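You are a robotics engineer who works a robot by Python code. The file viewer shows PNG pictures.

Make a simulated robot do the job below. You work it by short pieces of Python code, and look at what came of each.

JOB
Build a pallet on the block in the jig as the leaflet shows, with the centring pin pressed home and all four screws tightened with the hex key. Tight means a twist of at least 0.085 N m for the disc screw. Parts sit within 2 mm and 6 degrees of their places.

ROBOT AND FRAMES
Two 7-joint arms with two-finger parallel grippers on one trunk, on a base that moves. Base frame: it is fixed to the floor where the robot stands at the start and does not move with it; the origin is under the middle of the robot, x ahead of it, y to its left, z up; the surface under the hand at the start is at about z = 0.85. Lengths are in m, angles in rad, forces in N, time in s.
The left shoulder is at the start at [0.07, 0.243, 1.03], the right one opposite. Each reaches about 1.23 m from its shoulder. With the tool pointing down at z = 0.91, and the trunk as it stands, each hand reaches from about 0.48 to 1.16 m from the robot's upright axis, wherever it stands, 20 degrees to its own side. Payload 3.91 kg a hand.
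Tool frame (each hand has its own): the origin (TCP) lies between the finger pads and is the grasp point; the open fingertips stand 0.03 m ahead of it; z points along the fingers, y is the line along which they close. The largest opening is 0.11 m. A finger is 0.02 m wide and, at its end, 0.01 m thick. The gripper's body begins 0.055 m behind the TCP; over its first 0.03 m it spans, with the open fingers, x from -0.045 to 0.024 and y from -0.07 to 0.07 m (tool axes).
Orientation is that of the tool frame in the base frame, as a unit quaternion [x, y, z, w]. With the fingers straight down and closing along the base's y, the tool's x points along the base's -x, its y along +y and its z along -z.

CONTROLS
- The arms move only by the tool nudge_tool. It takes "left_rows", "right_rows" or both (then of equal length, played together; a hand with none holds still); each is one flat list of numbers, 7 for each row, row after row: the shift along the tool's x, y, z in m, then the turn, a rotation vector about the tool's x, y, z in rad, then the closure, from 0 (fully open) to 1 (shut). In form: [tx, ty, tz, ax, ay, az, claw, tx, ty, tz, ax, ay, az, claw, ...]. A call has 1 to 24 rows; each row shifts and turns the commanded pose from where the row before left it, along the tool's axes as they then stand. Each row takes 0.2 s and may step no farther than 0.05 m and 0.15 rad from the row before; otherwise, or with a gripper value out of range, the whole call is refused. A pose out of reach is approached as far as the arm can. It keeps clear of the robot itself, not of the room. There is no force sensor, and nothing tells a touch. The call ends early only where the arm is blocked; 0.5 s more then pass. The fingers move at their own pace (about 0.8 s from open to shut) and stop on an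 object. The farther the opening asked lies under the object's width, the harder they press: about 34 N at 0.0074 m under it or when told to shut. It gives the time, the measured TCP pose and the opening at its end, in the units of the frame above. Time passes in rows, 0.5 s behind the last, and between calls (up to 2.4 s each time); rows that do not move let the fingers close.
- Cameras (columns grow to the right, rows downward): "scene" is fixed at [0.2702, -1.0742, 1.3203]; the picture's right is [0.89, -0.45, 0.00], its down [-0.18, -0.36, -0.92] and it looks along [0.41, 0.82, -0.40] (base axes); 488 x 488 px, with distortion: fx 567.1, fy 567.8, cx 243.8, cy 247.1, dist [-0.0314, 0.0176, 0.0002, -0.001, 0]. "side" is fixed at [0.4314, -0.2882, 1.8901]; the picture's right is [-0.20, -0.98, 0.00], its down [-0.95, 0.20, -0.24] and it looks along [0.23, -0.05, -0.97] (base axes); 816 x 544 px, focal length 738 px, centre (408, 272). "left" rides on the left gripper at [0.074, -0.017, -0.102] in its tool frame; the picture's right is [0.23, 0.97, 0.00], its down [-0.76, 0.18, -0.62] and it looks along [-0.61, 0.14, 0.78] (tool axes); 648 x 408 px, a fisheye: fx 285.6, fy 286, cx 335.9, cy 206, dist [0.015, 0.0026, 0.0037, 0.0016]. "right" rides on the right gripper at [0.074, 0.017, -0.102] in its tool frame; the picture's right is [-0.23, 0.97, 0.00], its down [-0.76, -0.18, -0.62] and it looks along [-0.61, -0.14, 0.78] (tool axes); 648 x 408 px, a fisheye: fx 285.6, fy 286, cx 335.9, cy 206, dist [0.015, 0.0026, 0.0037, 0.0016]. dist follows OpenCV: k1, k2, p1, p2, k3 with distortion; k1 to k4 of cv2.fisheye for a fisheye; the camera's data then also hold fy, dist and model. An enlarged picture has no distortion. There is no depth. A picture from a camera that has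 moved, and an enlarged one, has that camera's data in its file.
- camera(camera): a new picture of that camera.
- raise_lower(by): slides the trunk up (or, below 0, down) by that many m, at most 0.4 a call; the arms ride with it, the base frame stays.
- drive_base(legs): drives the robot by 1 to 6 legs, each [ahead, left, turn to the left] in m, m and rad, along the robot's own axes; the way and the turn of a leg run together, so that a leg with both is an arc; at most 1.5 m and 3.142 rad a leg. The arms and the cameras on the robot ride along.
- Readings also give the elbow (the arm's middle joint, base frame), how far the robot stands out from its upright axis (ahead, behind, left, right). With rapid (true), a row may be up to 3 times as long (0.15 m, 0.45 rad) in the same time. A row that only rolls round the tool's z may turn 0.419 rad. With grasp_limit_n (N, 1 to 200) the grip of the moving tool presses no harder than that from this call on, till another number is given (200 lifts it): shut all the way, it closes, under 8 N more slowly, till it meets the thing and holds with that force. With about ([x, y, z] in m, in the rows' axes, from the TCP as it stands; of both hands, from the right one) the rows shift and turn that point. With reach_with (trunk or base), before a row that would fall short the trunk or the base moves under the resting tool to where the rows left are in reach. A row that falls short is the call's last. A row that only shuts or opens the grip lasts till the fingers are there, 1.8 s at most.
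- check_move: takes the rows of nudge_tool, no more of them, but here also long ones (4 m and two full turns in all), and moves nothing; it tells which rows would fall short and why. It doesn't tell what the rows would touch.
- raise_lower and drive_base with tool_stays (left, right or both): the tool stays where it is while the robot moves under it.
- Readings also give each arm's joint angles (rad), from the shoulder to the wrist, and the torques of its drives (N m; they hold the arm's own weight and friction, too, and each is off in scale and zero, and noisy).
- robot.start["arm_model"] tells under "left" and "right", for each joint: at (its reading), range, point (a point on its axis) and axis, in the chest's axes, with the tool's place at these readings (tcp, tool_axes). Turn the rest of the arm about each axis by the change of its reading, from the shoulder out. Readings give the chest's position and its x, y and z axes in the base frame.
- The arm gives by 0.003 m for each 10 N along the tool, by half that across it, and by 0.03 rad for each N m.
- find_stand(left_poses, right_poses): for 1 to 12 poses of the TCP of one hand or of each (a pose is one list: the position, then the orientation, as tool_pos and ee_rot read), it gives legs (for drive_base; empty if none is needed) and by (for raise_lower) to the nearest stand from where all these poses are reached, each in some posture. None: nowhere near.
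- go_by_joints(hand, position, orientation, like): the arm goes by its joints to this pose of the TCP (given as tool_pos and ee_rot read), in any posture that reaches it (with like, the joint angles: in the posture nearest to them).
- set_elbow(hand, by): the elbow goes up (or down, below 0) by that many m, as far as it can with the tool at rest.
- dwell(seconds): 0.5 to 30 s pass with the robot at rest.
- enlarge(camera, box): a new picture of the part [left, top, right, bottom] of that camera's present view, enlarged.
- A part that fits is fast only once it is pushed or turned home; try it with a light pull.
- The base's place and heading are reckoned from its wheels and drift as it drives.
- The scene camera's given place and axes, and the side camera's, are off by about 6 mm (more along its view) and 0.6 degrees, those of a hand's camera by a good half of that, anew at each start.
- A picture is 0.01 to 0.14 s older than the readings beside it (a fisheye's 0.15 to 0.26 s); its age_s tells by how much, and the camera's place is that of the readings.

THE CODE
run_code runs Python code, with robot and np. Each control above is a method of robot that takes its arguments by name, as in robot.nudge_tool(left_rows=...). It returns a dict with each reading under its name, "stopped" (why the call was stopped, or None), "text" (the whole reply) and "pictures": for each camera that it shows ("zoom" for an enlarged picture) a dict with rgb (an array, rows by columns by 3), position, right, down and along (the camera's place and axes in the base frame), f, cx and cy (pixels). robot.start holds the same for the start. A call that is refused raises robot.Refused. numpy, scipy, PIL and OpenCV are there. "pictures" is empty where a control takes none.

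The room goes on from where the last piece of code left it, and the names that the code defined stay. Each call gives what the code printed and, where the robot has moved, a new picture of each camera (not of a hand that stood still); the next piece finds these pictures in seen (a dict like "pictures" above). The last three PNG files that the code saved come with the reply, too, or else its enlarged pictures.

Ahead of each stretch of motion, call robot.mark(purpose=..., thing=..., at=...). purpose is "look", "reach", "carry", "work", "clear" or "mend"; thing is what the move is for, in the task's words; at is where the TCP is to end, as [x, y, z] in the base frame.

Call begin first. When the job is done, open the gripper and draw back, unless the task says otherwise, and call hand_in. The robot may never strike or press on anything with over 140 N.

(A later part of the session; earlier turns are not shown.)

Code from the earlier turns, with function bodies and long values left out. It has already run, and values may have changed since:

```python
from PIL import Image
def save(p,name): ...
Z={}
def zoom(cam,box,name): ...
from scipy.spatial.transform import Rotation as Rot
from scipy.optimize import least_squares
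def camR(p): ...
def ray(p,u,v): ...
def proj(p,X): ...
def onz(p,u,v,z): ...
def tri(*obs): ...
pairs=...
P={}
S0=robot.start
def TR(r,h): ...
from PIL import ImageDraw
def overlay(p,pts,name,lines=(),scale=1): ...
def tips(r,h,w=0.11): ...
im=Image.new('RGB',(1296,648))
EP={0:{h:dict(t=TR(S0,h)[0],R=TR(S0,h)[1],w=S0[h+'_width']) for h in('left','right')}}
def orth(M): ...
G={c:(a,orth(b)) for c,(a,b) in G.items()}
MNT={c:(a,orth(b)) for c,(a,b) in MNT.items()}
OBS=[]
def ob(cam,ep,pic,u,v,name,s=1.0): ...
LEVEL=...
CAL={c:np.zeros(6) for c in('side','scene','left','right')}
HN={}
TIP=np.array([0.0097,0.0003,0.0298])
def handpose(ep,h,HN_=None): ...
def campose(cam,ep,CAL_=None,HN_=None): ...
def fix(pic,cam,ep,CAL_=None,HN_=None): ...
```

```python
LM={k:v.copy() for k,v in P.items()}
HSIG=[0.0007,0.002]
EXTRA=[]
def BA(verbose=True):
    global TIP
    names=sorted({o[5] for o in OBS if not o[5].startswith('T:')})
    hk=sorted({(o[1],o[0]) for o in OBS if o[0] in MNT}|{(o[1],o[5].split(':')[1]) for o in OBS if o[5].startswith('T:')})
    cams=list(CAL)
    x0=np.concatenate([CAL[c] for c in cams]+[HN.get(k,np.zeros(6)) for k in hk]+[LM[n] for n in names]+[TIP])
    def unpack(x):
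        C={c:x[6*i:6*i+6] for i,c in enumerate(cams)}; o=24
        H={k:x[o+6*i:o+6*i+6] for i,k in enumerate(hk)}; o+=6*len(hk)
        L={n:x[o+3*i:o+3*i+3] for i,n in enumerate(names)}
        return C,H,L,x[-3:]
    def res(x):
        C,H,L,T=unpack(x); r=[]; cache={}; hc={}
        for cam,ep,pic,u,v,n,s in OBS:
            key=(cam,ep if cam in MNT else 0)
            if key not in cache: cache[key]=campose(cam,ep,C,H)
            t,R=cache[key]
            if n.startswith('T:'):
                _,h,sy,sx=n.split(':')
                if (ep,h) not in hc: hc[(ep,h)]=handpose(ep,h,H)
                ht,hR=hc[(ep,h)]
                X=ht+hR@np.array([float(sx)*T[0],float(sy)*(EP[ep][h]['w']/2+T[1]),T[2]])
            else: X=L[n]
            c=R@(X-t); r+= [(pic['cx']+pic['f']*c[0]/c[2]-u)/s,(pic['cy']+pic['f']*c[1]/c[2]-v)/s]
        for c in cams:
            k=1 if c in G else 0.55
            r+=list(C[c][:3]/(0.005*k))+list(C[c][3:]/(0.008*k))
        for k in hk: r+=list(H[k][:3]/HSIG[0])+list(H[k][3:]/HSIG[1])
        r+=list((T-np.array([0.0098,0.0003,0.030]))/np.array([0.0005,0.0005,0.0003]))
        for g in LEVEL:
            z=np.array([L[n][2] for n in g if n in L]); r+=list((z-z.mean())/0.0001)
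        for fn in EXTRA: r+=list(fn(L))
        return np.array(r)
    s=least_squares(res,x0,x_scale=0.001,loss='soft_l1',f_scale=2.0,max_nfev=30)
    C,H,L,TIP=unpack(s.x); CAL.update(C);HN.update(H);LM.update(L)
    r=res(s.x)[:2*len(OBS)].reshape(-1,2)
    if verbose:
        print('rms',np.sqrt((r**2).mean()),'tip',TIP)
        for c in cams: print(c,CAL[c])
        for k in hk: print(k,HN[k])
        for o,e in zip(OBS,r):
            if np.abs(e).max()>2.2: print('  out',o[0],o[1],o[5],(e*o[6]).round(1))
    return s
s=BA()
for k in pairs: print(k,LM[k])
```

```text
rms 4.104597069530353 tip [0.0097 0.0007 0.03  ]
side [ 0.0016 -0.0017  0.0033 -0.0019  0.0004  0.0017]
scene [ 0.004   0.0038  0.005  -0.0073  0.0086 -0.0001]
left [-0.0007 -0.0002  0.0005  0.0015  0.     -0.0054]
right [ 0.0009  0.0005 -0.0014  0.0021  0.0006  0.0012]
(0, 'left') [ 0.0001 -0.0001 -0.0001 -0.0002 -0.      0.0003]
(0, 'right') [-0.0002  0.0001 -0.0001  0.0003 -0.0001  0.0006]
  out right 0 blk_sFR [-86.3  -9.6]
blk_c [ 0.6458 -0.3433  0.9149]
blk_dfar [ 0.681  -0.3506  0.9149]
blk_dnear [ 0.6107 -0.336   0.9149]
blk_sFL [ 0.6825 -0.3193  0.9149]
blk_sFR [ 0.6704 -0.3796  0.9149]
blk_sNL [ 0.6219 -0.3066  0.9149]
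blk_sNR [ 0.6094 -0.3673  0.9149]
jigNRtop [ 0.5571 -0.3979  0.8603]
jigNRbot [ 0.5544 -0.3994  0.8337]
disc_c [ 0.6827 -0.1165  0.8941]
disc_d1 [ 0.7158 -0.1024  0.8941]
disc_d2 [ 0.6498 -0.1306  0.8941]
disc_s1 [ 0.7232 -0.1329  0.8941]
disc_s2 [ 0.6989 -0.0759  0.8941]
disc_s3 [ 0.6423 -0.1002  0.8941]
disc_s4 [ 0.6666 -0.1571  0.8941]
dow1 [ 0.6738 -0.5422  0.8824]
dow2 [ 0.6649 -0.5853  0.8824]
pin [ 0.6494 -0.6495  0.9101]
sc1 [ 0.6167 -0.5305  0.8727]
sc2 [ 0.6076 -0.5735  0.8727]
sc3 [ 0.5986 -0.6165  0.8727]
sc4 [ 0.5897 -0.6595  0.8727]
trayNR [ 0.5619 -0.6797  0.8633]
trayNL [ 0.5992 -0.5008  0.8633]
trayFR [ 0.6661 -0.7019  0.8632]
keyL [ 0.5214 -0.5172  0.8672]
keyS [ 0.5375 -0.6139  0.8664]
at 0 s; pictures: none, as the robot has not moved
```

```python
for i,o in enumerate(OBS):
    if o[0]=='right' and o[5]=='blk_sFR': OBS[i]=o[:5]+('blk_dfar',)+o[6:]
s=BA()
from scipy.ndimage import map_coordinates,gaussian_filter
def gray(p): return np.asarray(p['rgb'],float).mean(2)
def circ(c,r,n=72,a0=0,a1=2*np.pi,R=np.eye(3)):
    a=np.linspace(a0,a1,n); return np.array(c)+ (np.c_[r*np.cos(a),r*np.sin(a),0*a])@R.T
def fitcirc(p,c,r,w=0.0012,sign=0,n=90,arc=(0,2*np.pi),fixr=False,it=3,sm=0.8):
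    g=gaussian_filter(gray(p),sm); c=np.array(c,float)
    a=np.linspace(arc[0],arc[1],n,endpoint=False); D=np.c_[np.cos(a),np.sin(a),0*a]
    for _ in range(it):
        s=np.linspace(-w,w,41); X=c+D[:,None,:]*(r+s)[None,:,None]
        uv=proj(p,X.reshape(-1,3))-0.5
        I=map_coordinates(g,[uv[:,1],uv[:,0]],order=1,mode='nearest').reshape(n,-1)
        d=np.gradient(I,axis=1); d=np.abs(d) if sign==0 else d*sign
        j=np.clip(d[:,1:-1].argmax(1)+1,1,39); k=np.arange(n)
        den=d[k,j-1]-2*d[k,j]+d[k,j+1]; off=np.where(np.abs(den)>1e-9,0.5*(d[k,j-1]-d[k,j+1])/np.where(np.abs(den)>1e-9,den,1),0).clip(-1,1)
        Q=c[:2]+D[:,:2]*(r+s[j]+off*(s[1]-s[0]))[:,None]
        r0=r
        f=least_squares(lambda x:(np.linalg.norm(Q-x[:2],axis=1)-(r0 if fixr else x[2]))/0.00008,[c[0],c[1],r],loss='cauchy',x_scale=0.001)
        c[:2]=f.x[:2]; r=r0 if fixr else f.x[2]; w=max(w*0.6,0.0005)
    return c,r,np.median(np.abs(f.fun))*0.00008
F=lambda n,cam,ep=0: fix(Z[n],cam,ep)
sb=F('s_block','side'); sd=F('s_disc','side'); st=F('s_tray','side')
for k,r in [('blk_c',.0107),('blk_dfar',.0057),('blk_dnear',.0057),('blk_sFL',.0037),('blk_sFR',.0037),('blk_sNL',.0037),('blk_sNR',.0037)]:
    print(k,*fitcirc(sb,LM[k],r,sign=1))
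for k,r in [('disc_c',.0105),('disc_c',.064),('disc_d1',.0055),('disc_d2',.0055),('disc_s1',.0065),('disc_s2',.0065),('disc_s3',.0065),('disc_s4',.0065)]:
    print(k,*fitcirc(sd,LM[k],r,w=0.002 if r>.05 else .0012))
for k,r in [('dow1',.005),('dow2',.005),('pin',.014),('pin',.0085),('sc1',.005),('sc2',.005),('sc3',.005),('sc4',.005)]:
    print(k,*fitcirc(st,LM[k],r))
sf=fix(S0['pictures']['side'],'side',0); cf=fix(S0['pictures']['scene'],'scene',0)
print('edge',onz(sf,150,390,.85),onz(sf,690,389,.85),'back',onz(sf,200,86,.85))
print('block corners',[onz(sb,u,v,.9149) for u,v in[(262,65),(553,64),(260,397),(557,396)]])
print('leaflet bottom',onz(sf,353,214,.85),onz(sf,638,200,.85),'top',tri((sf,333,23),(cf,381,137)))
cd=F('c_disc','scene'); cb=F('c_block','scene'); ct=F('c_tray','scene')
c=LM['disc_c']
overlay(cd,[],'o1.png',[circ(c,.064),circ(c-[0,0,.014],.064),circ([c[0],c[1],.85],.04)],scale=2)
L=[]
for k in('dow1','dow2'): L+=[circ(LM[k],.005),circ([*LM[k][:2],.8633],.006)]
L+=[circ(LM['pin'],.014),circ(LM['pin']-[0,0,.03],.014),circ([*LM['pin'][:2],.8633],.011)]
for k in('sc1','sc2','sc3','sc4'): L+=[circ(LM[k],.005),circ(LM[k]-[0,0,.006],.005)]
overlay(ct,[],'o2.png',L,scale=2)
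zoom('scene',[295,345,385,435],'c_tray2')
save(Z['c_tray2'],'c_tray2.png')
```

```text
rms 0.28195234035658845 tip [0.0097 0.0007 0.03  ]
side [ 0.0006 -0.0021  0.0032 -0.0021  0.0014  0.0014]
scene [ 0.004   0.0036  0.0051 -0.0068  0.0091 -0.0002]
left [-0.0006 -0.0002  0.0004  0.0015  0.0001 -0.0054]
right [ 0.0011  0.0006 -0.0015  0.0017  0.0011  0.0011]
(0, 'left') [ 0.0001 -0.0002 -0.0001 -0.0003 -0.      0.0003]
(0, 'right') [-0.0002  0.0001 -0.0001  0.     -0.0002  0.0006]
blk_c [ 0.6459 -0.3435  0.9148] 0.010953243712421772 4.241698265805127e-05
blk_dfar [ 0.6811 -0.3508  0.9148] 0.005921868469025004 3.956668698129346e-05
blk_dnear [ 0.6108 -0.3362  0.9148] 0.005908985400204495 2.8136388242846515e-05
blk_sFL [ 0.6826 -0.3195  0.9148] 0.0037965544204670307 3.0880964115308695e-05
blk_sFR [ 0.6699 -0.3802  0.9148] 0.00378362435494489 3.460374050159279e-05
blk_sNL [ 0.622  -0.3068  0.9148] 0.003785003395322737 3.948759858125308e-05
blk_sNR [ 0.6094 -0.3675  0.9148] 0.003788542326200658 3.766909363083371e-05
disc_c [ 0.6827 -0.1167  0.894 ] 0.010380938079467321 3.559254116356891e-05
disc_c [ 0.6826 -0.1167  0.894 ] 0.06569687601889332 7.759387633761439e-05
disc_d1 [ 0.7156 -0.1026  0.894 ] 0.005282007399886002 3.4551079851678074e-05
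disc_d2 [ 0.6497 -0.1308  0.894 ] 0.005304370482806942 3.087387709821898e-05
disc_s1 [ 0.723 -0.133  0.894] 0.0065294488826138485 0.00012340491724934736
disc_s2 [ 0.6991 -0.0759  0.894 ] 0.0069509691046977145 4.500674706582434e-05
disc_s3 [ 0.6423 -0.1003  0.894 ] 0.006947185632937869 3.649943336875945e-05
disc_s4 [ 0.6666 -0.1572  0.894 ] 0.0069435893538593385 3.7556958632090156e-05
dow1 [ 0.6735 -0.5423  0.8824] 0.003809526306651987 0.0001102386147367857
dow2 [ 0.6646 -0.5854  0.8825] 0.003843981213140438 0.0001283126145743673
pin [ 0.6496 -0.6499  0.9102] 0.013099673799845068 6.349504193843211e-05
pin [ 0.6496 -0.6499  0.9102] 0.00811728798896718 7.495879056275065e-05
sc1 [ 0.6167 -0.5305  0.8727] 0.0044086225950067184 7.96902677608134e-05
sc2 [ 0.6077 -0.5736  0.8727] 0.004430799638880067 8.555660337824242e-05
sc3 [ 0.5987 -0.6167  0.8727] 0.004442138311247924 0.00010666975233997742
sc4 [ 0.5897 -0.6598  0.8727] 0.004461777291126144 8.635565463835848e-05
edge [0.5904 0.0482 0.85  ] [ 0.4363 -0.692   0.85  ] back [ 1.0398 -0.0857  0.85  ]
block corners [array([ 0.7017, -0.3122,  0.9149]), array([ 0.6847, -0.3943,  0.9149]), array([ 0.6069, -0.2925,  0.9149]), array([ 0.59  , -0.3743,  0.9149])]
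leaflet bottom [ 0.7861 -0.2788  0.85  ] [ 0.72   -0.6983  0.85  ] top (array([ 0.9337, -0.3029,  1.1145]), array([0.0007, 0.0007]))
at 0 s; pictures: o1.png, o2.png, c_tray2.png
```

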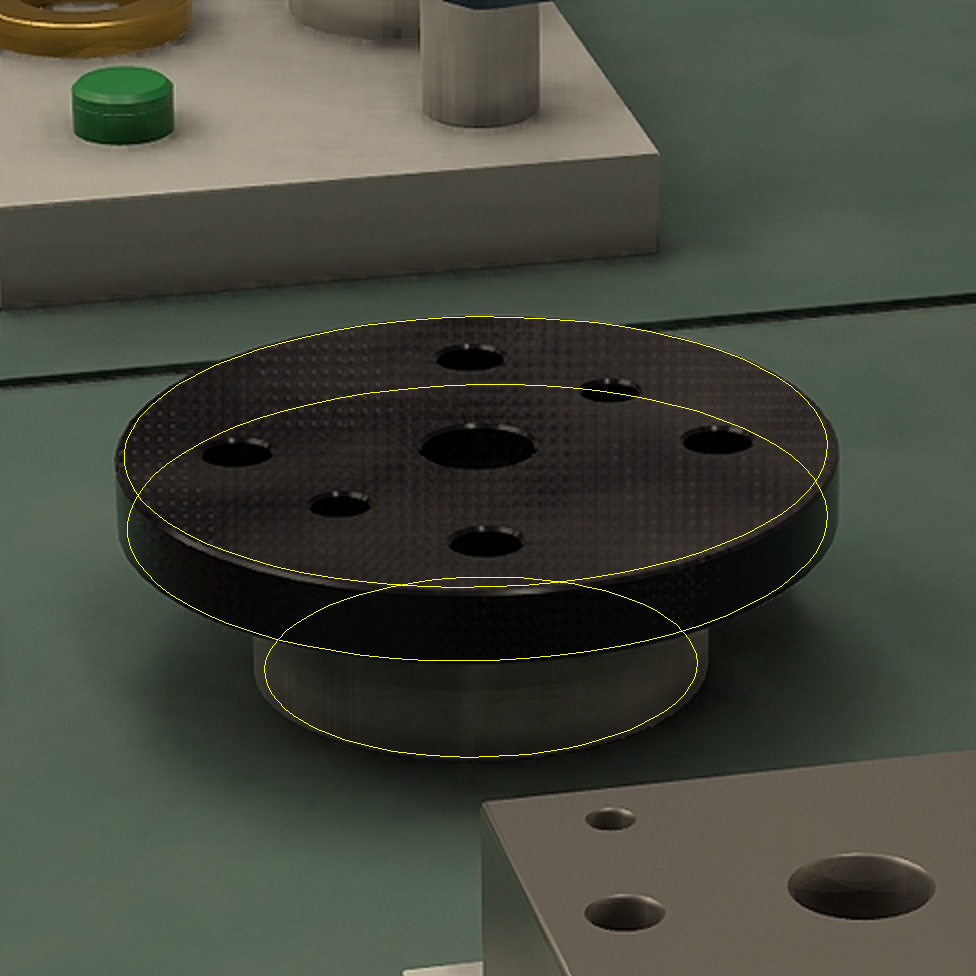

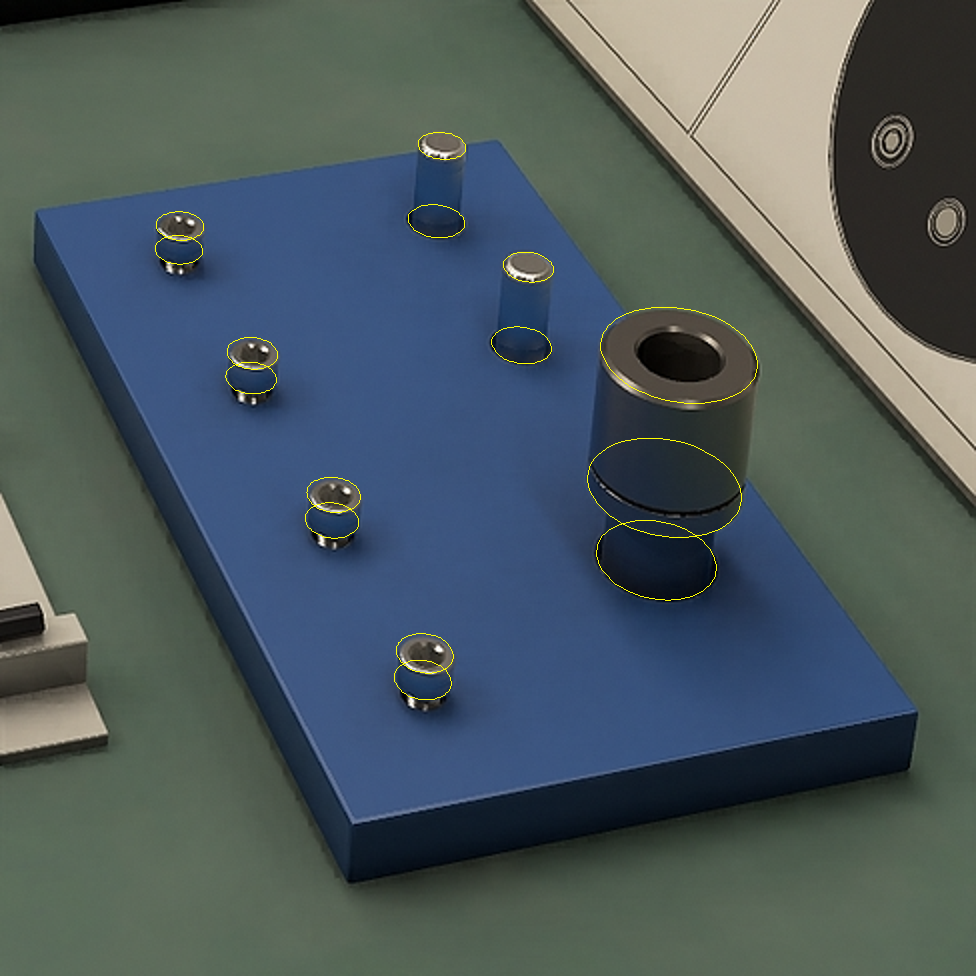

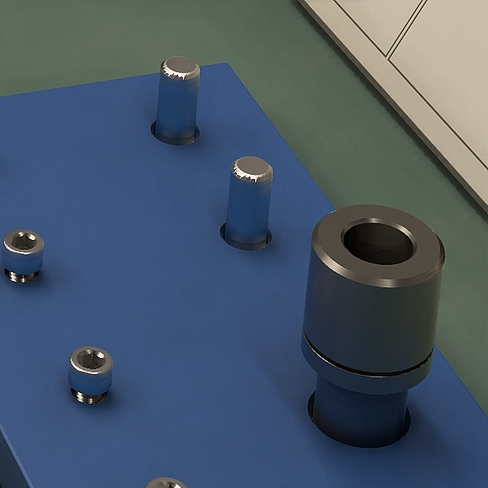

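```python
AM=S0['arm_model']
def fk(h,q,chest=None):
    m=AM[h]; R=np.eye(3); t=np.zeros(3); pts=[]; axs=[]
    for i in range(7):
        p=np.array(m['point'][i]); a=np.array(m['axis'][i]); a=a/np.linalg.norm(a)
        pts.append(R@p+t); axs.append(R@a)
        Ri=Rot.from_rotvec(a*(q[i]-m['at'][i])).as_matrix(); t=R@(p-Ri@p)+t; R=R@Ri
    cp,cR=chest if chest is not None else CH
    return cp+cR@(R@np.array(m['tcp'])+t), cR@R@orth(np.array(m['tool_axes']).T), cp+np.array(pts)@cR.T, np.array(axs)@cR.T
CH=(np.array(S0['chest position']),orth(np.array(S0['chest axes']).T))
for h in('left','right'):
    t,R,pts,ax=fk(h,S0[h+'_joint angles']); print(h,t,S0[h+'_tool_pos'],Rot.from_matrix(R).as_quat(),pts[3])
def ik(h,t,R,q0,chest=None,w=0.02):
    rg=np.array(AM[h]['range']); q0=np.clip(np.array(q0,float),rg[:,0]+1e-3,rg[:,1]-1e-3)
    def f(q):
        a,B,_,_=fk(h,q,chest); return np.r_[(a-t)*10,Rot.from_matrix(B@R.T).as_rotvec()*2,w*(q-q0)]
    s=least_squares(f,q0,bounds=(rg[:,0],rg[:,1])); return s.x,np.linalg.norm(s.fun[:6])
RD=np.diag([-1.,1,-1])
def Rz(a): return Rot.from_rotvec([0,0,a]).as_matrix()
def Rdown(yaw_deg,lean_deg=0): return Rz(np.radians(yaw_deg))@RD@Rot.from_rotvec([0,np.radians(lean_deg),0]).as_matrix()
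CMD={h:[TR(S0,h)[0],RD.copy(),0.0] for h in('left','right')}
def torows(start,poses):
    t,R=start[0],start[1]; rows=[]
    for p,Q,c in poses:
        rows+=list(R.T@(p-t))+list(Rot.from_matrix(R.T@Q).as_rotvec())+[float(np.clip(c,0,1))]; t,R=p,Q
    return [float(x) for x in rows]
def clo(w): return 1-w/0.11
YT=np.degrees(np.arctan2(*(LM['blk_dfar']-LM['blk_dnear'])[1::-1])); print('table yaw',YT)
ED=Rz(np.radians(YT))[:,0]; EL=Rz(np.radians(YT))[:,1]; UP=np.array([0,0,1.])
ps=[(LM['dow1']+[0,0,.06],Rdown(YT),.7),(LM['dow1']+[0,0,.02],Rdown(YT),.7),(LM['blk_dfar']+[0,0,.07],Rdown(YT),.7),(LM['blk_dnear']+[0,0,.04],Rdown(YT),.7)]
r=robot.check_move(right_rows=torows(CMD['right'],ps)); print(r['text']); print(r.keys())
for dz in(0,.1,.2,.3):
    ch=(CH[0]+[0,0,dz],CH[1]); q=S0['right_joint angles']
    for p,Q,c in ps[1:]:
        q,e=ik('right',p,Q,q,ch); print(dz,q,round(e,4),fk('right',q,ch)[2][3])
```

```text
left [ 0.9008 -0.0511  1.1734] [0.9089, -0.0575, 1.164] [-0.0012  1.     -0.0012  0.0042] [0.5876 0.2971 1.1833]
right [ 0.4395 -0.6121  1.2208] [0.4497, -0.6176, 1.2138] [ 0.0005  1.     -0.0019  0.0039] [ 0.0224 -0.7625  1.1764]
table yaw -11.781090567603428
every row is in reach
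dict_keys(['stopped', 'text', 'every row is in reach', 'pictures'])
0 [ 0.7784  1.1551 -0.4461  1.8733 -1.759   2.0066 -2.4309] 0.0002 [ 0.2578 -0.7309  0.8881]
0 [ 1.281   1.0126 -0.9121  1.9723 -1.5545  2.0071 -2.0236] 0.0004 [ 0.3752 -0.6857  0.9633]
0 [ 1.2192  1.0945 -0.9043  2.1523 -1.512   1.9508 -1.9205] 0.0 [ 0.3354 -0.7098  0.9577]
0.1 [ 0.6157  1.1645 -0.4551  1.8778 -1.8345  1.8524 -2.4568] 0.0002 [ 0.2296 -0.7329  0.9631]
0.1 [ 0.9758  0.9647 -0.722   2.0084 -1.7426  2.0071 -2.0722] 0.0002 [ 0.3578 -0.6731  0.9696]
0.1 [ 0.8794  1.0418 -0.708   2.1787 -1.7161  1.9504 -1.9734] 0.0 [ 0.3146 -0.6973  0.965 ]
0.2 [ 0.4919  1.1432 -0.4848  1.845  -1.9213  1.7127 -2.4842] 0.0002 [ 0.2126 -0.7275  1.0346]
0.2 [ 0.7252  0.8948 -0.5894  2.0062 -1.9386  1.986  -2.1551] 0.0001 [ 0.3285 -0.6515  0.9858]
0.2 [ 0.6009  0.9592 -0.5695  2.164  -1.9322  1.9366 -2.0652] 0.0 [ 0.2809 -0.6739  0.9786]
0.3 [ 0.4061  1.0951 -0.5289  1.7753 -2.0114  1.5868 -2.5172] 0.0002 [ 0.2042 -0.7148  1.1004]
0.3 [ 0.5975  0.8843 -0.6182  1.9657 -2.0591  1.8575 -2.2105] 0.0001 [ 0.2975 -0.6473  1.0504]
0.3 [ 0.4719  0.9442 -0.6113  2.1092 -2.075   1.8049 -2.1267] 0.0 [ 0.2494 -0.6682  1.0466]
at 0 s; pictures: scene, side
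```

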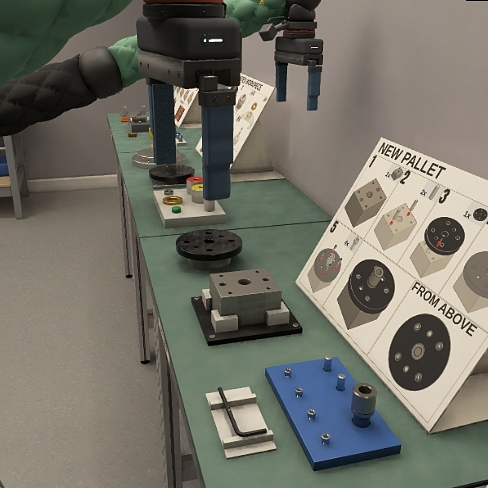

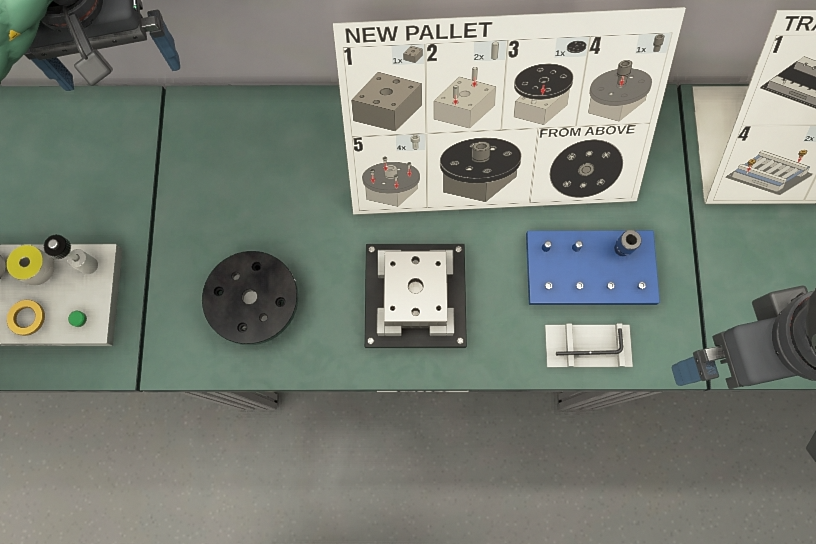

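```python
def discpose(c,phi,side,lam=25,w=0.045,intf=0.0,up=0.012):
    # c: centre of the disc's underside; side +1 left, -1 right; camera inward, hand leans outward
    yaw=phi if side>0 else phi-180
    R=Rdown(yaw,lam); s=Rz(np.radians(yaw))[:,0]
    a=np.sqrt(0.066**2-(w/2+0.0005)**2)-intf
    return np.array(c)+s*a-R@np.array([0.0097,0,0.03-up]),R
cP=LM['disc_c']-[0,0,.013]; cB=LM['blk_c'].copy()
dd=LM['disc_d1']-LM['disc_d2']; YD=np.degrees(np.arctan2(dd[1],dd[0])); print(YD,YT)
Lp=[(*discpose(c,f,1),.6) for c,f in[(cP+[0,0,.1],YD+90),(cP,YD+90),(cP+[0,0,.06],YD+90),(cB+[0,0,.03],YT+90),(cB,YT+90)]]
Rp=[(*discpose(c,f,-1),.6) for c,f in[(cP+[0,0,.1],YD+90),(cP,YD+90),(cP+[0,0,.06],YD+90),(cB+[0,0,.03],YT+90),(cB,YT+90)]]
r=robot.check_move(left_rows=torows(CMD['left'],Lp),right_rows=torows(CMD['right'],Rp)); print(r['text'])
for dz in(0,.2):
    ch=(CH[0]+[0,0,dz],CH[1])
    for h,ps in(('left',Lp),('right',Rp)):
        q=np.array(S0[h+'_joint angles']); q[6]=-1
        for p,Q,c in ps:
            q,e=ik(h,p,Q,q,ch); print(dz,h,q.round(2),round(e,4),fk(h,q,ch)[2][3].round(2))
for k in('blk_sNR','blk_sFL'):
    p=LM[k]+[0,0,.105]
    ps=[(p,Rdown(YT),1),(p,Rdown(30),1)]+[(p,Rdown(30-60*i),1) for i in range(1,7)]
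    r=robot.check_move(right_rows=torows(CMD['right'],ps)); print(k,r['text'])
kp=np.array([0.515,-0.55,0.892]); HO=np.array([0.58,-0.36,1.06])
Rh=Rot.from_rotvec(-ED*np.pi/2).as_matrix()@Rdown(YT+90); print(Rh)
ps=[(kp+[0,.2,.2],Rdown(YT+90),.7),(kp,Rdown(YT+90),.7),(HO,Rh,1)]
r=robot.check_move(left_rows=torows(CMD['left'],ps)); print(r['text'])
```

```text
23.130521637324687 -11.781090567603428
every row is in reach
0 left [ 1.48  0.55 -1.19  2.05 -1.62  1.49  0.31] 0.0004 [0.55 0.5  1.  ]
0 left [ 1.37  0.58 -1.27  2.08 -1.76  1.4   0.3 ] 0.0 [0.54 0.51 0.95]
0 left [ 1.43  0.56 -1.22  2.07 -1.68  1.45  0.31] 0.0 [0.54 0.5  0.98]
0 left [ 1.45  0.14 -1.24  1.68 -1.55  1.47 -0.26] 0.0002 [0.61 0.28 0.97]
0 left [ 1.41  0.15 -1.26  1.69 -1.58  1.45 -0.27] 0.0 [0.61 0.29 0.96]
0 right [-0.75  2.45  0.71  1.84 -0.57  1.08 -1.39] 0.0003 [ 0.38 -0.57  1.33]
0 right [-0.86  2.46  0.66  1.88 -0.63  0.95 -1.42] 0.0 [ 0.42 -0.57  1.29]
0 right [-0.79  2.45  0.69  1.86 -0.59  1.03 -1.4 ] 0.0 [ 0.4  -0.57  1.31]
0 right [-0.27  2.18  0.1   2.04 -0.67  0.9  -1.11] 0.0002 [ 0.19 -0.68  1.32]
0 right [-0.32  2.18  0.09  2.05 -0.7   0.85 -1.12] 0.0 [ 0.2  -0.68  1.32]
0.2 left [ 1.16  0.57 -1.23  2.08 -1.94  1.4   0.24] 0.0005 [0.51 0.5  1.05]
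0.2 left [ 1.05  0.58 -1.31  2.03 -2.06  1.3   0.2 ] 0.0 [0.49 0.51 1.  ]
0.2 left [ 1.11  0.57 -1.27  2.06 -1.99  1.36  0.23] 0.0 [0.5  0.51 1.03]
0.2 left [ 1.18  0.16 -1.31  1.68 -1.8   1.38 -0.35] 0.0002 [0.57 0.29 1.03]
0.2 left [ 1.15  0.16 -1.33  1.66 -1.82  1.35 -0.37] 0.0 [0.57 0.29 1.02]
0.2 right [ 0.82  0.68 -0.67  1.87 -1.64  1.83 -1.02] 0.0002 [ 0.41 -0.57  0.96]
0.2 right [ 0.72  0.69 -0.71  1.83 -1.74  1.73 -1.12] 0.0 [ 0.38 -0.57  0.92]
0.2 right [ 0.78  0.69 -0.69  1.86 -1.68  1.79 -1.06] 0.0 [ 0.39 -0.57  0.94]
0.2 right [ 0.38  1.18 -0.36  2.04 -1.57  1.46 -0.77] 0.0003 [ 0.18 -0.74  1.04]
0.2 right [ 0.34  1.17 -0.37  2.03 -1.6   1.42 -0.8 ] 0.0 [ 0.18 -0.74  1.03]
blk_sNR right hand would fall short: row 8 (row 8: joint 2, 7 at its end (1 is at the shoulder); short by 0.002 m and 0.052 rad; another posture of the arm reaches the last pose; with reach_with the robot looks for a place from which the rows are in reach)
blk_sFL right hand would fall short: row 8 (row 8: joint 2, 7 at its end (1 is at the shoulder); short by 0.002 m and 0.157 rad; another posture of the arm reaches the last pose; with reach_with the robot looks for a place from which the rows are in reach)
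[[-0.     -0.9789 -0.2042]
 [-0.      0.2042 -0.9789]
 [ 1.     -0.     -0.    ]]
left hand would fall short: row 2 (row 2: joint 2 at its end (1 is at the shoulder); short by 0.055 m and 0.0 rad; another posture of the arm reaches the last pose; with reach_with the robot looks for a place from which the rows are in reach)
at 0 s; pictures: scene, side
```

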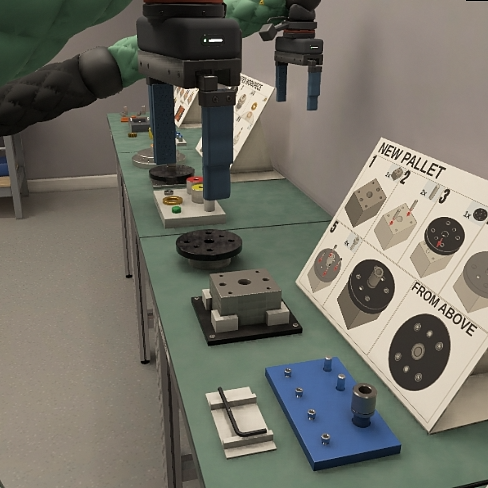

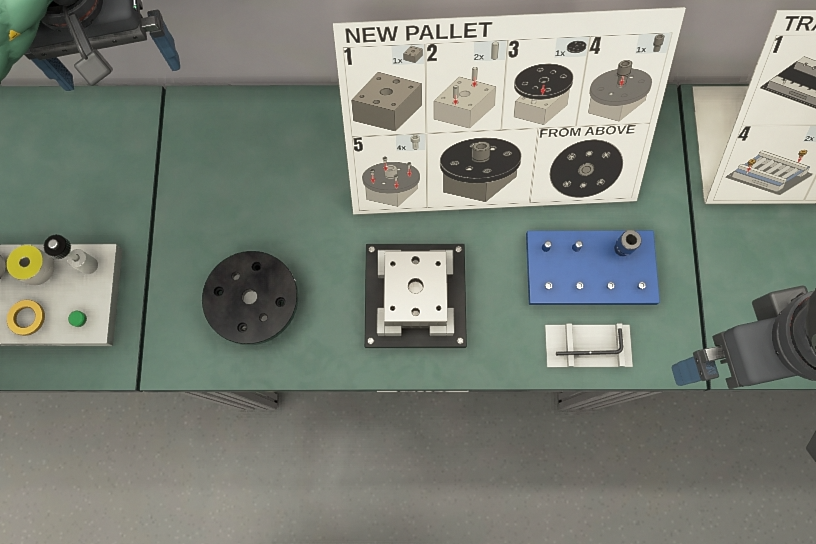

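```python
from scipy.spatial.transform import Slerp
def W(p=None,R=None,c=None,v=0.2,om=0.65,T=None): return dict(p=p,R=R,c=c,v=v,om=om,T=T)
def plan(start,wps,sm=0.4,n=None):
    p,R,c=start; ts=[0];ps=[np.array(p)];qs=[Rot.from_matrix(R)];cs=[c]
    for w in wps:
        p2=ps[-1] if w['p'] is None else np.array(w['p'],float); q2=qs[-1] if w['R'] is None else Rot.from_matrix(w['R']); c2=cs[-1] if w['c'] is None else w['c']
        T=max(np.linalg.norm(p2-ps[-1])/w['v'],(q2*qs[-1].inv()).magnitude()/w['om'],w['T'] or 0,0.02)
        ts.append(ts[-1]+T);ps.append(p2);qs.append(q2);cs.append(c2)
    ts=np.array(ts);ps=np.array(ps); sl=Slerp(ts,Rot.concatenate(qs)); tot=ts[-1]+sm
    N=n or int(np.ceil(tot/0.2-1e-6)); out=[]
    for i in range(1,N+1):
        tt=np.clip(tot*i/N-np.linspace(0,sm,21),0,ts[-1])
        out.append((np.array([np.interp(tt,ts,ps[:,k]).mean() for k in range(3)]),sl(tt).mean().as_matrix(),float(np.interp(tt,ts,cs).mean())))
    return out
LAST=S0; LOG=[]
def report(r,hs=('left','right')):
    for h in hs:
        t,R=TR(r,h)
        print(h,'t=%.1f'%r['t'],t,'err mm',((t-CMD[h][0])*1000).round(1),'rot mrad',(Rot.from_matrix(R@CMD[h][1].T).as_rotvec()*1000).round(1),'w',r[h+'_width'],'\n   q',r[h+'_joint angles'],'tq',r[h+'_joint torques'],'elb',r[h+'_elbow'])
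    if r['stopped']: print('STOPPED',r['stopped'],r['text'])
def run(left=None,right=None,quiet=False,**kw):
    global LAST
    D={h:list(x) for h,x in(('left',left),('right',right)) if x is not None}
    N=max(len(x) for x in D.values())
    for h in D: D[h]+= [D[h][-1]]*(N-len(D[h]))
    k=int(np.ceil(N/24)); cuts=[min(24*i,N) for i in range(k+1)]
    for a,b in zip(cuts,cuts[1:]):
        r=robot.nudge_tool(**{h+'_rows':torows(CMD[h],D[h][a:b]) for h in D},**kw); LAST=r
        for h in D: CMD[h]=[np.array(D[h][b-1][0]),orth(D[h][b-1][1]),D[h][b-1][2]]
        LOG.append(({h:[np.copy(x) for x in CMD[h]] for h in CMD},{k:v for k,v in r.items() if k!='pictures'}))
        if r['stopped']: report(r,D); raise RuntimeError('stopped')
    if not quiet: report(r,D)
    return r
def go(h,wps,sm=0.4,**kw): return run(**{h:plan(CMD[h],wps,sm)},**kw)
def hold(h,c,n=1): return [(CMD[h][0],CMD[h][1],c)]*n
def epoch(r=None):
    r=r or LAST; e=max(EP)+1
    EP[e]={h:dict(t=TR(r,h)[0],R=TR(r,h)[1],w=r[h+'_width'],cmd=[np.copy(x) for x in CMD[h]]) for h in('left','right')}
    return e
R0=Rdown(YT); TZ=np.array([0,0,0.03])
tgt=LM['dow1']+TZ+[0,0,.015]
robot.mark(purpose='reach',thing='first dowel pin',at=tgt.tolist())
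r=go('right',[W(tgt+[-.005,0,.04],R0,clo(.03)),W(tgt,v=.1)])
print(r['text'])
for c,p in r['pictures'].items():
    if c=='right':
        t,R=TR(r,c); print(R.T@(p['position']-t),Rot.from_matrix(orth(camR(p)@R)@MNT[c][1].T).as_rotvec())
```

```text
right t=4.0 [ 0.6717 -0.5413  0.9296] err mm [-2.3  1.1  2.2] rot mrad [ 0.   0.  -0.7] w 0.0295 
   q [-0.408, 2.089, 0.265, 1.895, -1.173, 1.248, -2.498] tq [36.32, 46.19, 21.18, -5.61, 0.08, 0.84, -0.43] elb [0.2113, -0.708, 1.2689]
t: 4.0
left_tool_pos: [0.9087, -0.0573, 1.1638]
left_ee_rot: [0.0, 1.0, 0.0, -0.001]
left_width: 0.11
left_joint angles: [1.845, 0.168, -1.349, 1.044, -1.468, 1.927, -2.217]
left_joint torques: [55.37, 4.81, 19.97, -10.51, -0.03, -0.69, -0.7]
left_elbow: [0.5866, 0.2961, 1.1809]
right_tool_pos: [0.6717, -0.5413, 0.9296]
right_ee_rot: [0.103, 0.995, 0.0, 0.0]
right_width: 0.0295
right_joint angles: [-0.408, 2.089, 0.265, 1.895, -1.173, 1.248, -2.498]
right_joint torques: [36.32, 46.19, 21.18, -5.61, 0.08, 0.84, -0.43]
right_elbow: [0.2113, -0.708, 1.2689]
right joints allow a turn about the tool's z of: [5.76, -0.524]
trunk travel left (down, up): [-0.475, 0.465]
robot x, y, heading: [-0.0001, 0.0006, -0.0]
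stands out: [0.974, 0.27, 0.386, 0.809]
chest position: [0.0093, -0.0049, 1.0298]
chest axes: [[1.0, 0.0, -0.0096], [0.0, 1.0, 0.004], [0.0096, -0.004, 0.9999]]
at 4 s; pictures: scene, right, side
```

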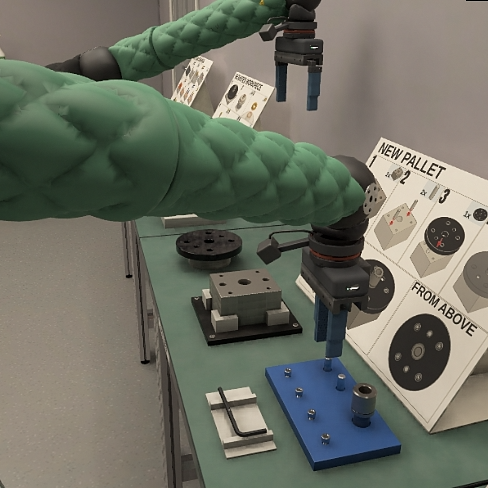

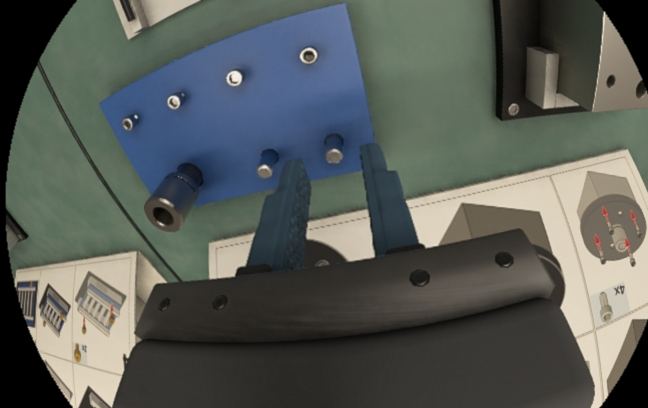

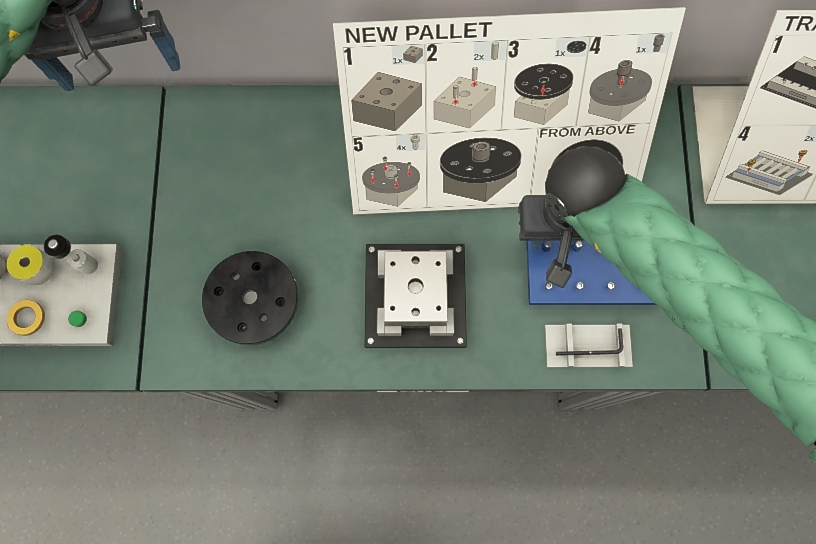

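```python
r=robot.camera(camera='right'); print(r.keys(), r['text'])
p=seen['right']; t,R=TR(LAST,'right'); print(R.T@(p['position']-t),Rot.from_matrix(orth(camR(p)@R)@MNT['right'][1].T).as_rotvec(),p['position'],r['pictures']['right']['position'])
e=epoch()
def zat(cam,X,half,name,ep=None,asp=None):
    ep=max(EP) if ep is None else ep
    base=fix({k:v for k,v in S0['pictures'][cam].items() if k!='rgb'},cam,ep)
    u,v=proj(base,X)[0]; Wd,Ht={'side':(816,544),'scene':(488,488)}.get(cam,(648,408))
    hx=half*(1.5 if cam=='side' else 1)
    u=np.clip(round(u),hx,Wd-hx); v=np.clip(round(v),half,Ht-half)
    p=zoom(cam,[int(u-hx),int(v-half),int(u+hx),int(v+half)],name); p['cam']=cam; p['ep']=ep; return p
def FX(n): return fix(Z[n],Z[n]['cam'],Z[n]['ep'])
def tipsT(ep,h):
    t,R=handpose(ep,h); w=EP[ep][h]['w']
    return {f'T:{h}:{sy}:{sx}':t+R@np.array([sx*TIP[0],sy*(w/2+TIP[1]),TIP[2]]) for sy in(1,-1) for sx in(1,-1)}
def showpred(n,keys,extra={}):
    p=FX(n); D={k:LM[k] for k in keys}; D.update(extra)
    for k,X in D.items():
        u,v=proj(p,X)[0]
        if 0<u<p['rgb'].shape[1] and 0<v<p['rgb'].shape[0]: print(n,k,round(u,1),round(v,1))
zat('right',LM['dow1']+[-.008,-.005,0],62,'r1a'); zat('right',(LM['sc2']+LM['dow2']+LM['pin'])/3+[-.01,0,0],105,'r1b'); zat('scene',LM['dow1']+[0,0,.005],41,'c1a')
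for n in('r1a','r1b','c1a'): showpred(n,pairs,tipsT(e,'right'))
```

```text
dict_keys(['stopped', 'text', 'taken', 'pictures']) taken
[ 0.0729  0.0197 -0.0992] [-0.0005  0.001   0.0036] [ 0.6044 -0.5071  1.0288] [ 0.6044 -0.5071  1.0288]
r1a dow1 398.5 381.3
r1a dow2 57.2 454.1
r1a T:right:1:1 521.8 327.8
r1a T:right:1:-1 552.1 481.3
r1a T:right:-1:1 237.5 388.5
r1a T:right:-1:-1 288.0 533.4
r1b dow2 548.1 447.2
r1b pin 303.1 540.5
r1b sc1 633.6 189.0
r1b sc2 466.8 233.8
r1b sc3 313.9 275.6
r1b sc4 172.9 314.2
r1b trayNR 50.5 240.3
r1b trayFR 303.0 534.5
r1b T:right:-1:1 623.0 419.9
r1b T:right:-1:-1 643.9 480.1
c1a dow1 239.7 264.3
c1a dow2 319.0 375.6
c1a pin 457.1 455.7
c1a sc2 65.4 454.8
c1a T:right:1:1 168.2 171.4
c1a T:right:1:-1 246.1 159.9
c1a T:right:-1:1 219.9 244.7
c1a T:right:-1:-1 300.2 232.3
at 4 s; pictures: r1a.png, r1b.png, c1a.png
```

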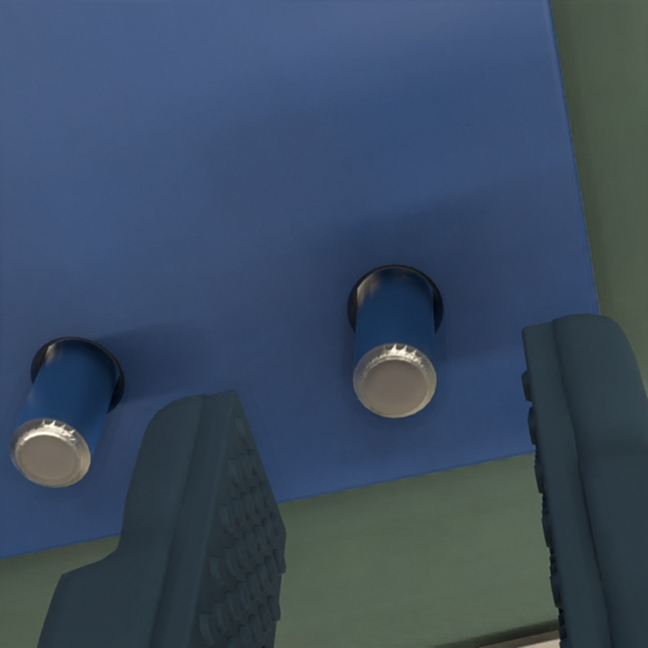

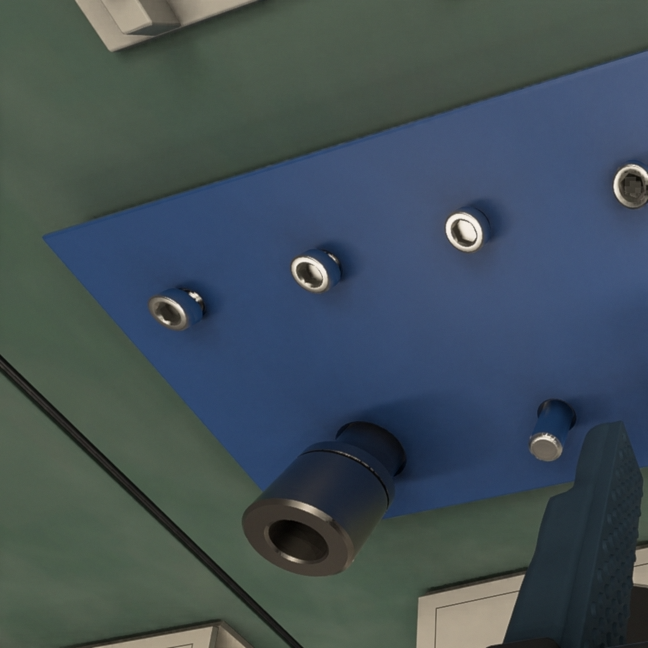

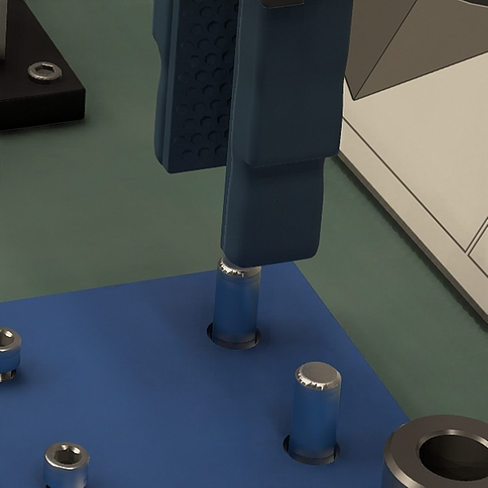

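```python
def obs(n,d,s=1.2):
    for k,(u,v) in d.items(): ob(Z[n]['cam'],Z[n]['ep'],Z[n],u,v,k,s)
def obcirc(n,k,r,s=1.0,**kw):
    p=FX(n); c,rr,e=fitcirc(p,LM[k],r,**kw); u,v=proj(p,c)[0]; print(n,k,'d mm',((c-LM[k])*1000).round(2)[:2],'r',round(rr*1000,2),'e',round(e*1000,3),(round(u,1),round(v,1))); ob(Z[n]['cam'],Z[n]['ep'],Z[n],u,v,k,s); return c
obs('r1a',{'dow1':(394,386),'dow2':(47,457)},2)
obs('r1a',{'T:right:1:1':(521.5,328),'T:right:-1:1':(237,390),'T:right:-1:-1':(287,533)},2.5)
obs('r1b',{'sc1':(631.5,186),'sc2':(464,231),'sc3':(310,272),'sc4':(168,310.5),'pin':(297,540),'trayNR':(42,236),'dow2':(545,448)},1.5)
obs('c1a',{'T:right:1:1':(168,173.5),'T:right:-1:1':(221,247),'dow2':(318.5,374)},2.5)
s=BA()
for k in pairs: print(k,LM[k])
print(handpose(1,'right')[0])
```

```text
rms 0.320617817729461 tip [0.0097 0.0007 0.03  ]
side [-0.0004 -0.0021  0.0031 -0.002   0.0024  0.0021]
scene [ 0.0037  0.0044  0.0054 -0.0065  0.009   0.0004]
left [-0.0007 -0.0002  0.0005  0.0015 -0.     -0.0054]
right [ 0.0009  0.0006 -0.0012  0.0014  0.0011  0.0018]
(0, 'left') [ 0.0001 -0.0004 -0.     -0.0003 -0.      0.0002]
(0, 'right') [-0.0004  0.0002  0.0002  0.0004 -0.0003 -0.0005]
(1, 'right') [ 0.0002  0.0002 -0.0004 -0.0005  0.0002  0.0023]
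blk_c [ 0.6457 -0.3437  0.9152]
blk_dfar [ 0.6809 -0.3511  0.9152]
blk_dnear [ 0.6106 -0.3364  0.9152]
blk_sFL [ 0.6824 -0.3197  0.9152]
blk_sFR [ 0.6699 -0.3804  0.9152]
blk_sNL [ 0.6219 -0.307   0.9152]
blk_sNR [ 0.6093 -0.3676  0.9152]
jigNRtop [ 0.5571 -0.3982  0.8608]
jigNRbot [ 0.5544 -0.3994  0.8337]
disc_c [ 0.6828 -0.1169  0.8944]
disc_d1 [ 0.7159 -0.1028  0.8943]
disc_d2 [ 0.6499 -0.131   0.8943]
disc_s1 [ 0.7233 -0.1333  0.8944]
disc_s2 [ 0.6991 -0.0763  0.8943]
disc_s3 [ 0.6424 -0.1006  0.8943]
disc_s4 [ 0.6667 -0.1575  0.8943]
dow1 [ 0.6738 -0.5426  0.8834]
dow2 [ 0.6646 -0.5857  0.8834]
pin [ 0.649  -0.6497  0.9108]
sc1 [ 0.6164 -0.5307  0.8732]
sc2 [ 0.6074 -0.5736  0.8732]
sc3 [ 0.5985 -0.6165  0.8732]
sc4 [ 0.5896 -0.6595  0.8732]
trayNR [ 0.5617 -0.6798  0.864 ]
trayNL [ 0.599  -0.5011  0.864 ]
trayFR [ 0.6659 -0.702   0.864 ]
keyL [ 0.5213 -0.5174  0.8677]
keyS [ 0.5374 -0.6141  0.867 ]
[ 0.6719 -0.5411  0.9292]
at 4 s; pictures: none, as the robot has not moved
```

```python
CMD['right'][0]=handpose(1,'right')[0].copy()
tgt=LM['dow1']+TZ-[0,0,.009]
robot.mark(purpose='reach',thing='first dowel pin',at=tgt.tolist())
r=go('right',[W(tgt,c=clo(.022),v=.05)])
if np.linalg.norm(TR(r,'right')[0]-tgt)<0.0015:
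    r=run(right=hold('right',clo(.003),1))
    e=epoch()
    zat('right',LM['dow1']+[0,0,-.005],54,'r2a'); zat('scene',LM['dow1']+[0,0,.005],41,'c2a')
    for n in('r2a','c2a'): showpred(n,['dow1','dow2'],tipsT(e,'right'))
```

```text
right t=5.3 [ 0.6737 -0.5433  0.9039] err mm [-0.1 -0.7 -0.5] rot mrad [ 0.6  6.  -0.7] w 0.0224 
   q [-0.445, 2.086, 0.26, 1.897, -1.192, 1.215, -2.496] tq [37.78, 45.56, 22.35, -6.03, 0.06, 0.62, -0.35] elb [0.2218, -0.7084, 1.2621]
right t=6.3 [ 0.673  -0.5432  0.9039] err mm [-0.8 -0.6 -0.5] rot mrad [ 2.  -0.2 -0.7] w 0.009 
   q [-0.442, 2.082, 0.258, 1.899, -1.194, 1.215, -2.494] tq [36.07, 45.09, 21.68, -6.2, 0.09, 0.88, -0.39] elb [0.2174, -0.7111, 1.2621]
r2a dow1 326.0 361.0
r2a T:right:1:1 348.4 196.0
r2a T:right:1:-1 392.7 375.4
r2a T:right:-1:1 234.8 220.2
r2a T:right:-1:-1 287.2 396.1
c2a dow1 240.4 262.9
c2a dow2 319.3 374.6
c2a T:right:1:1 188.8 293.2
c2a T:right:1:-1 266.3 281.0
c2a T:right:-1:1 205.9 318.8
c2a T:right:-1:-1 284.3 306.2
at 6 s; pictures: scene, right, side, r2a.png, c2a.png
```

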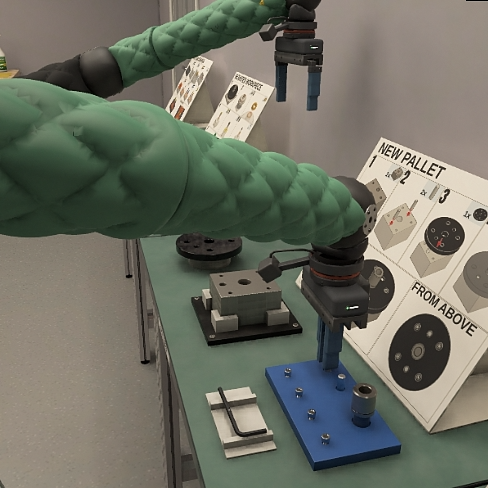

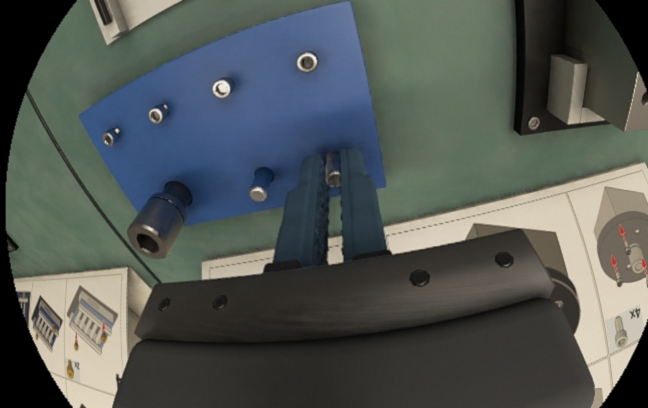

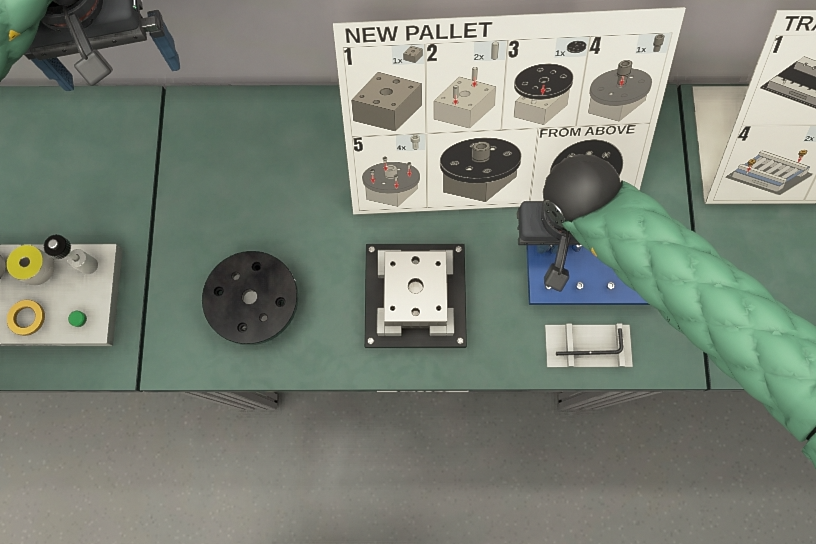

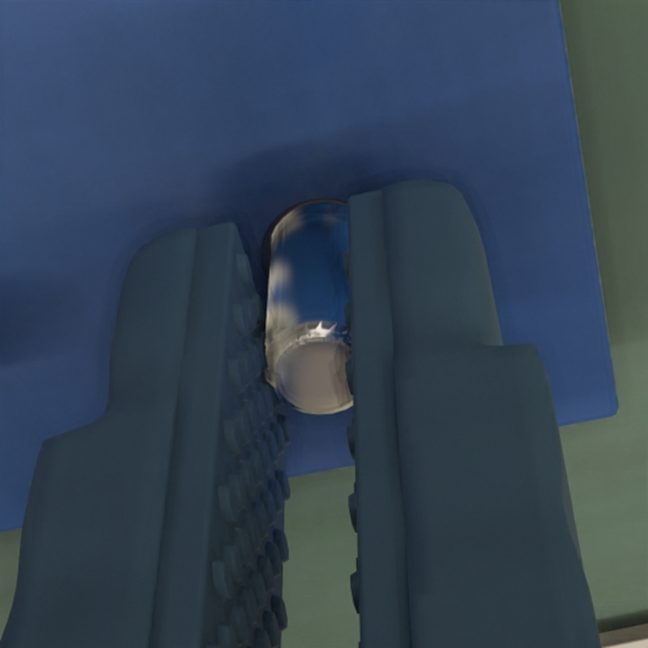

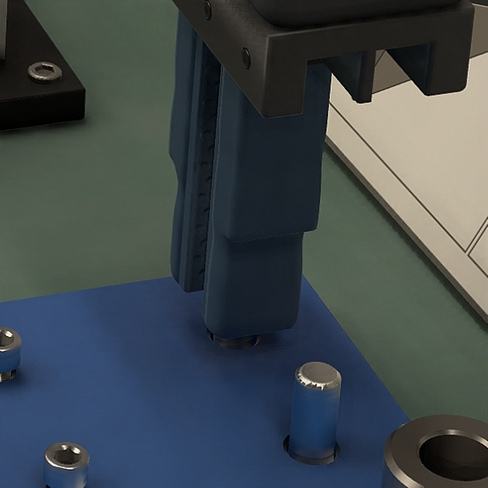

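```python
obs('r2a',{'T:right:1:1':(348.5,196),'T:right:-1:1':(235,221)},2.5)
obs('c2a',{'T:right:1:1':(188,293),'T:right:-1:1':(205.5,320)},2.5)
p0=CMD['right'][0].copy()
tgt=LM['blk_dfar']+TZ+[0,0,.029]
robot.mark(purpose='carry',thing='first dowel pin',at=(tgt-[0,0,.026]).tolist())
r=go('right',[W(p0+[0,0,.025],v=.06),W(p0+[0,.04,.085]),W(tgt+[0,0,.018]),W(tgt,v=.05)])
e=epoch()
zat('right',LM['blk_dfar']+[0,0,.005],54,'r3a'); zat('right',LM['blk_c']+[0,0,.0],115,'r3b'); zat('scene',LM['blk_dfar']+[-.01,0,.012],41,'c3a')
BK=[k for k in pairs if k.startswith('blk')]
for n in('r3a','r3b','c3a'): showpred(n,BK,tipsT(e,'right'))
```

```text
right t=9.0 [ 0.6793 -0.3532  0.9731] err mm [-1.6 -2.1 -1.1] rot mrad [ 2.  -0.2 -0.7] w 0.009 
   q [-0.508, 2.339, 0.456, 2.005, -1.023, 1.152, -2.246] tq [41.16, 30.22, 18.9, -8.48, 0.08, 0.56, -0.47] elb [0.288, -0.622, 1.3525]
r3a blk_dfar 321.2 318.2
r3a blk_sFL 602.6 212.2
r3a blk_sFR 34.4 339.0
r3a T:right:1:1 329.6 344.4
r3a T:right:1:-1 372.9 519.7
r3a T:right:-1:1 218.5 368.0
r3a T:right:-1:-1 269.6 540.0
r3b blk_c 332.5 322.7
r3b blk_dfar 365.1 454.6
r3b blk_dnear 288.9 147.2
r3b blk_sFL 474.4 413.5
r3b blk_sFR 253.7 462.7
r3b blk_sNL 440.4 134.0
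r3b blk_sNR 161.5 213.9
r3b T:right:1:1 368.3 464.8
r3b T:right:1:-1 385.1 532.9
r3b T:right:-1:1 325.2 474.0
r3b T:right:-1:-1 345.0 540.8
c3a blk_c 150.8 289.6
c3a blk_dfar 278.2 274.8
c3a blk_dnear 21.5 304.8
c3a blk_sFL 228.7 229.0
c3a blk_sFR 295.4 327.5
c3a blk_sNL 13.4 253.2
c3a blk_sNR 67.7 354.8
c3a T:right:1:1 238.6 182.1
c3a T:right:1:-1 307.3 174.6
c3a T:right:-1:1 249.6 198.0
c3a T:right:-1:-1 319.0 190.3
at 9 s; pictures: scene, right, side, r3a.png, r3b.png, c3a.png
```

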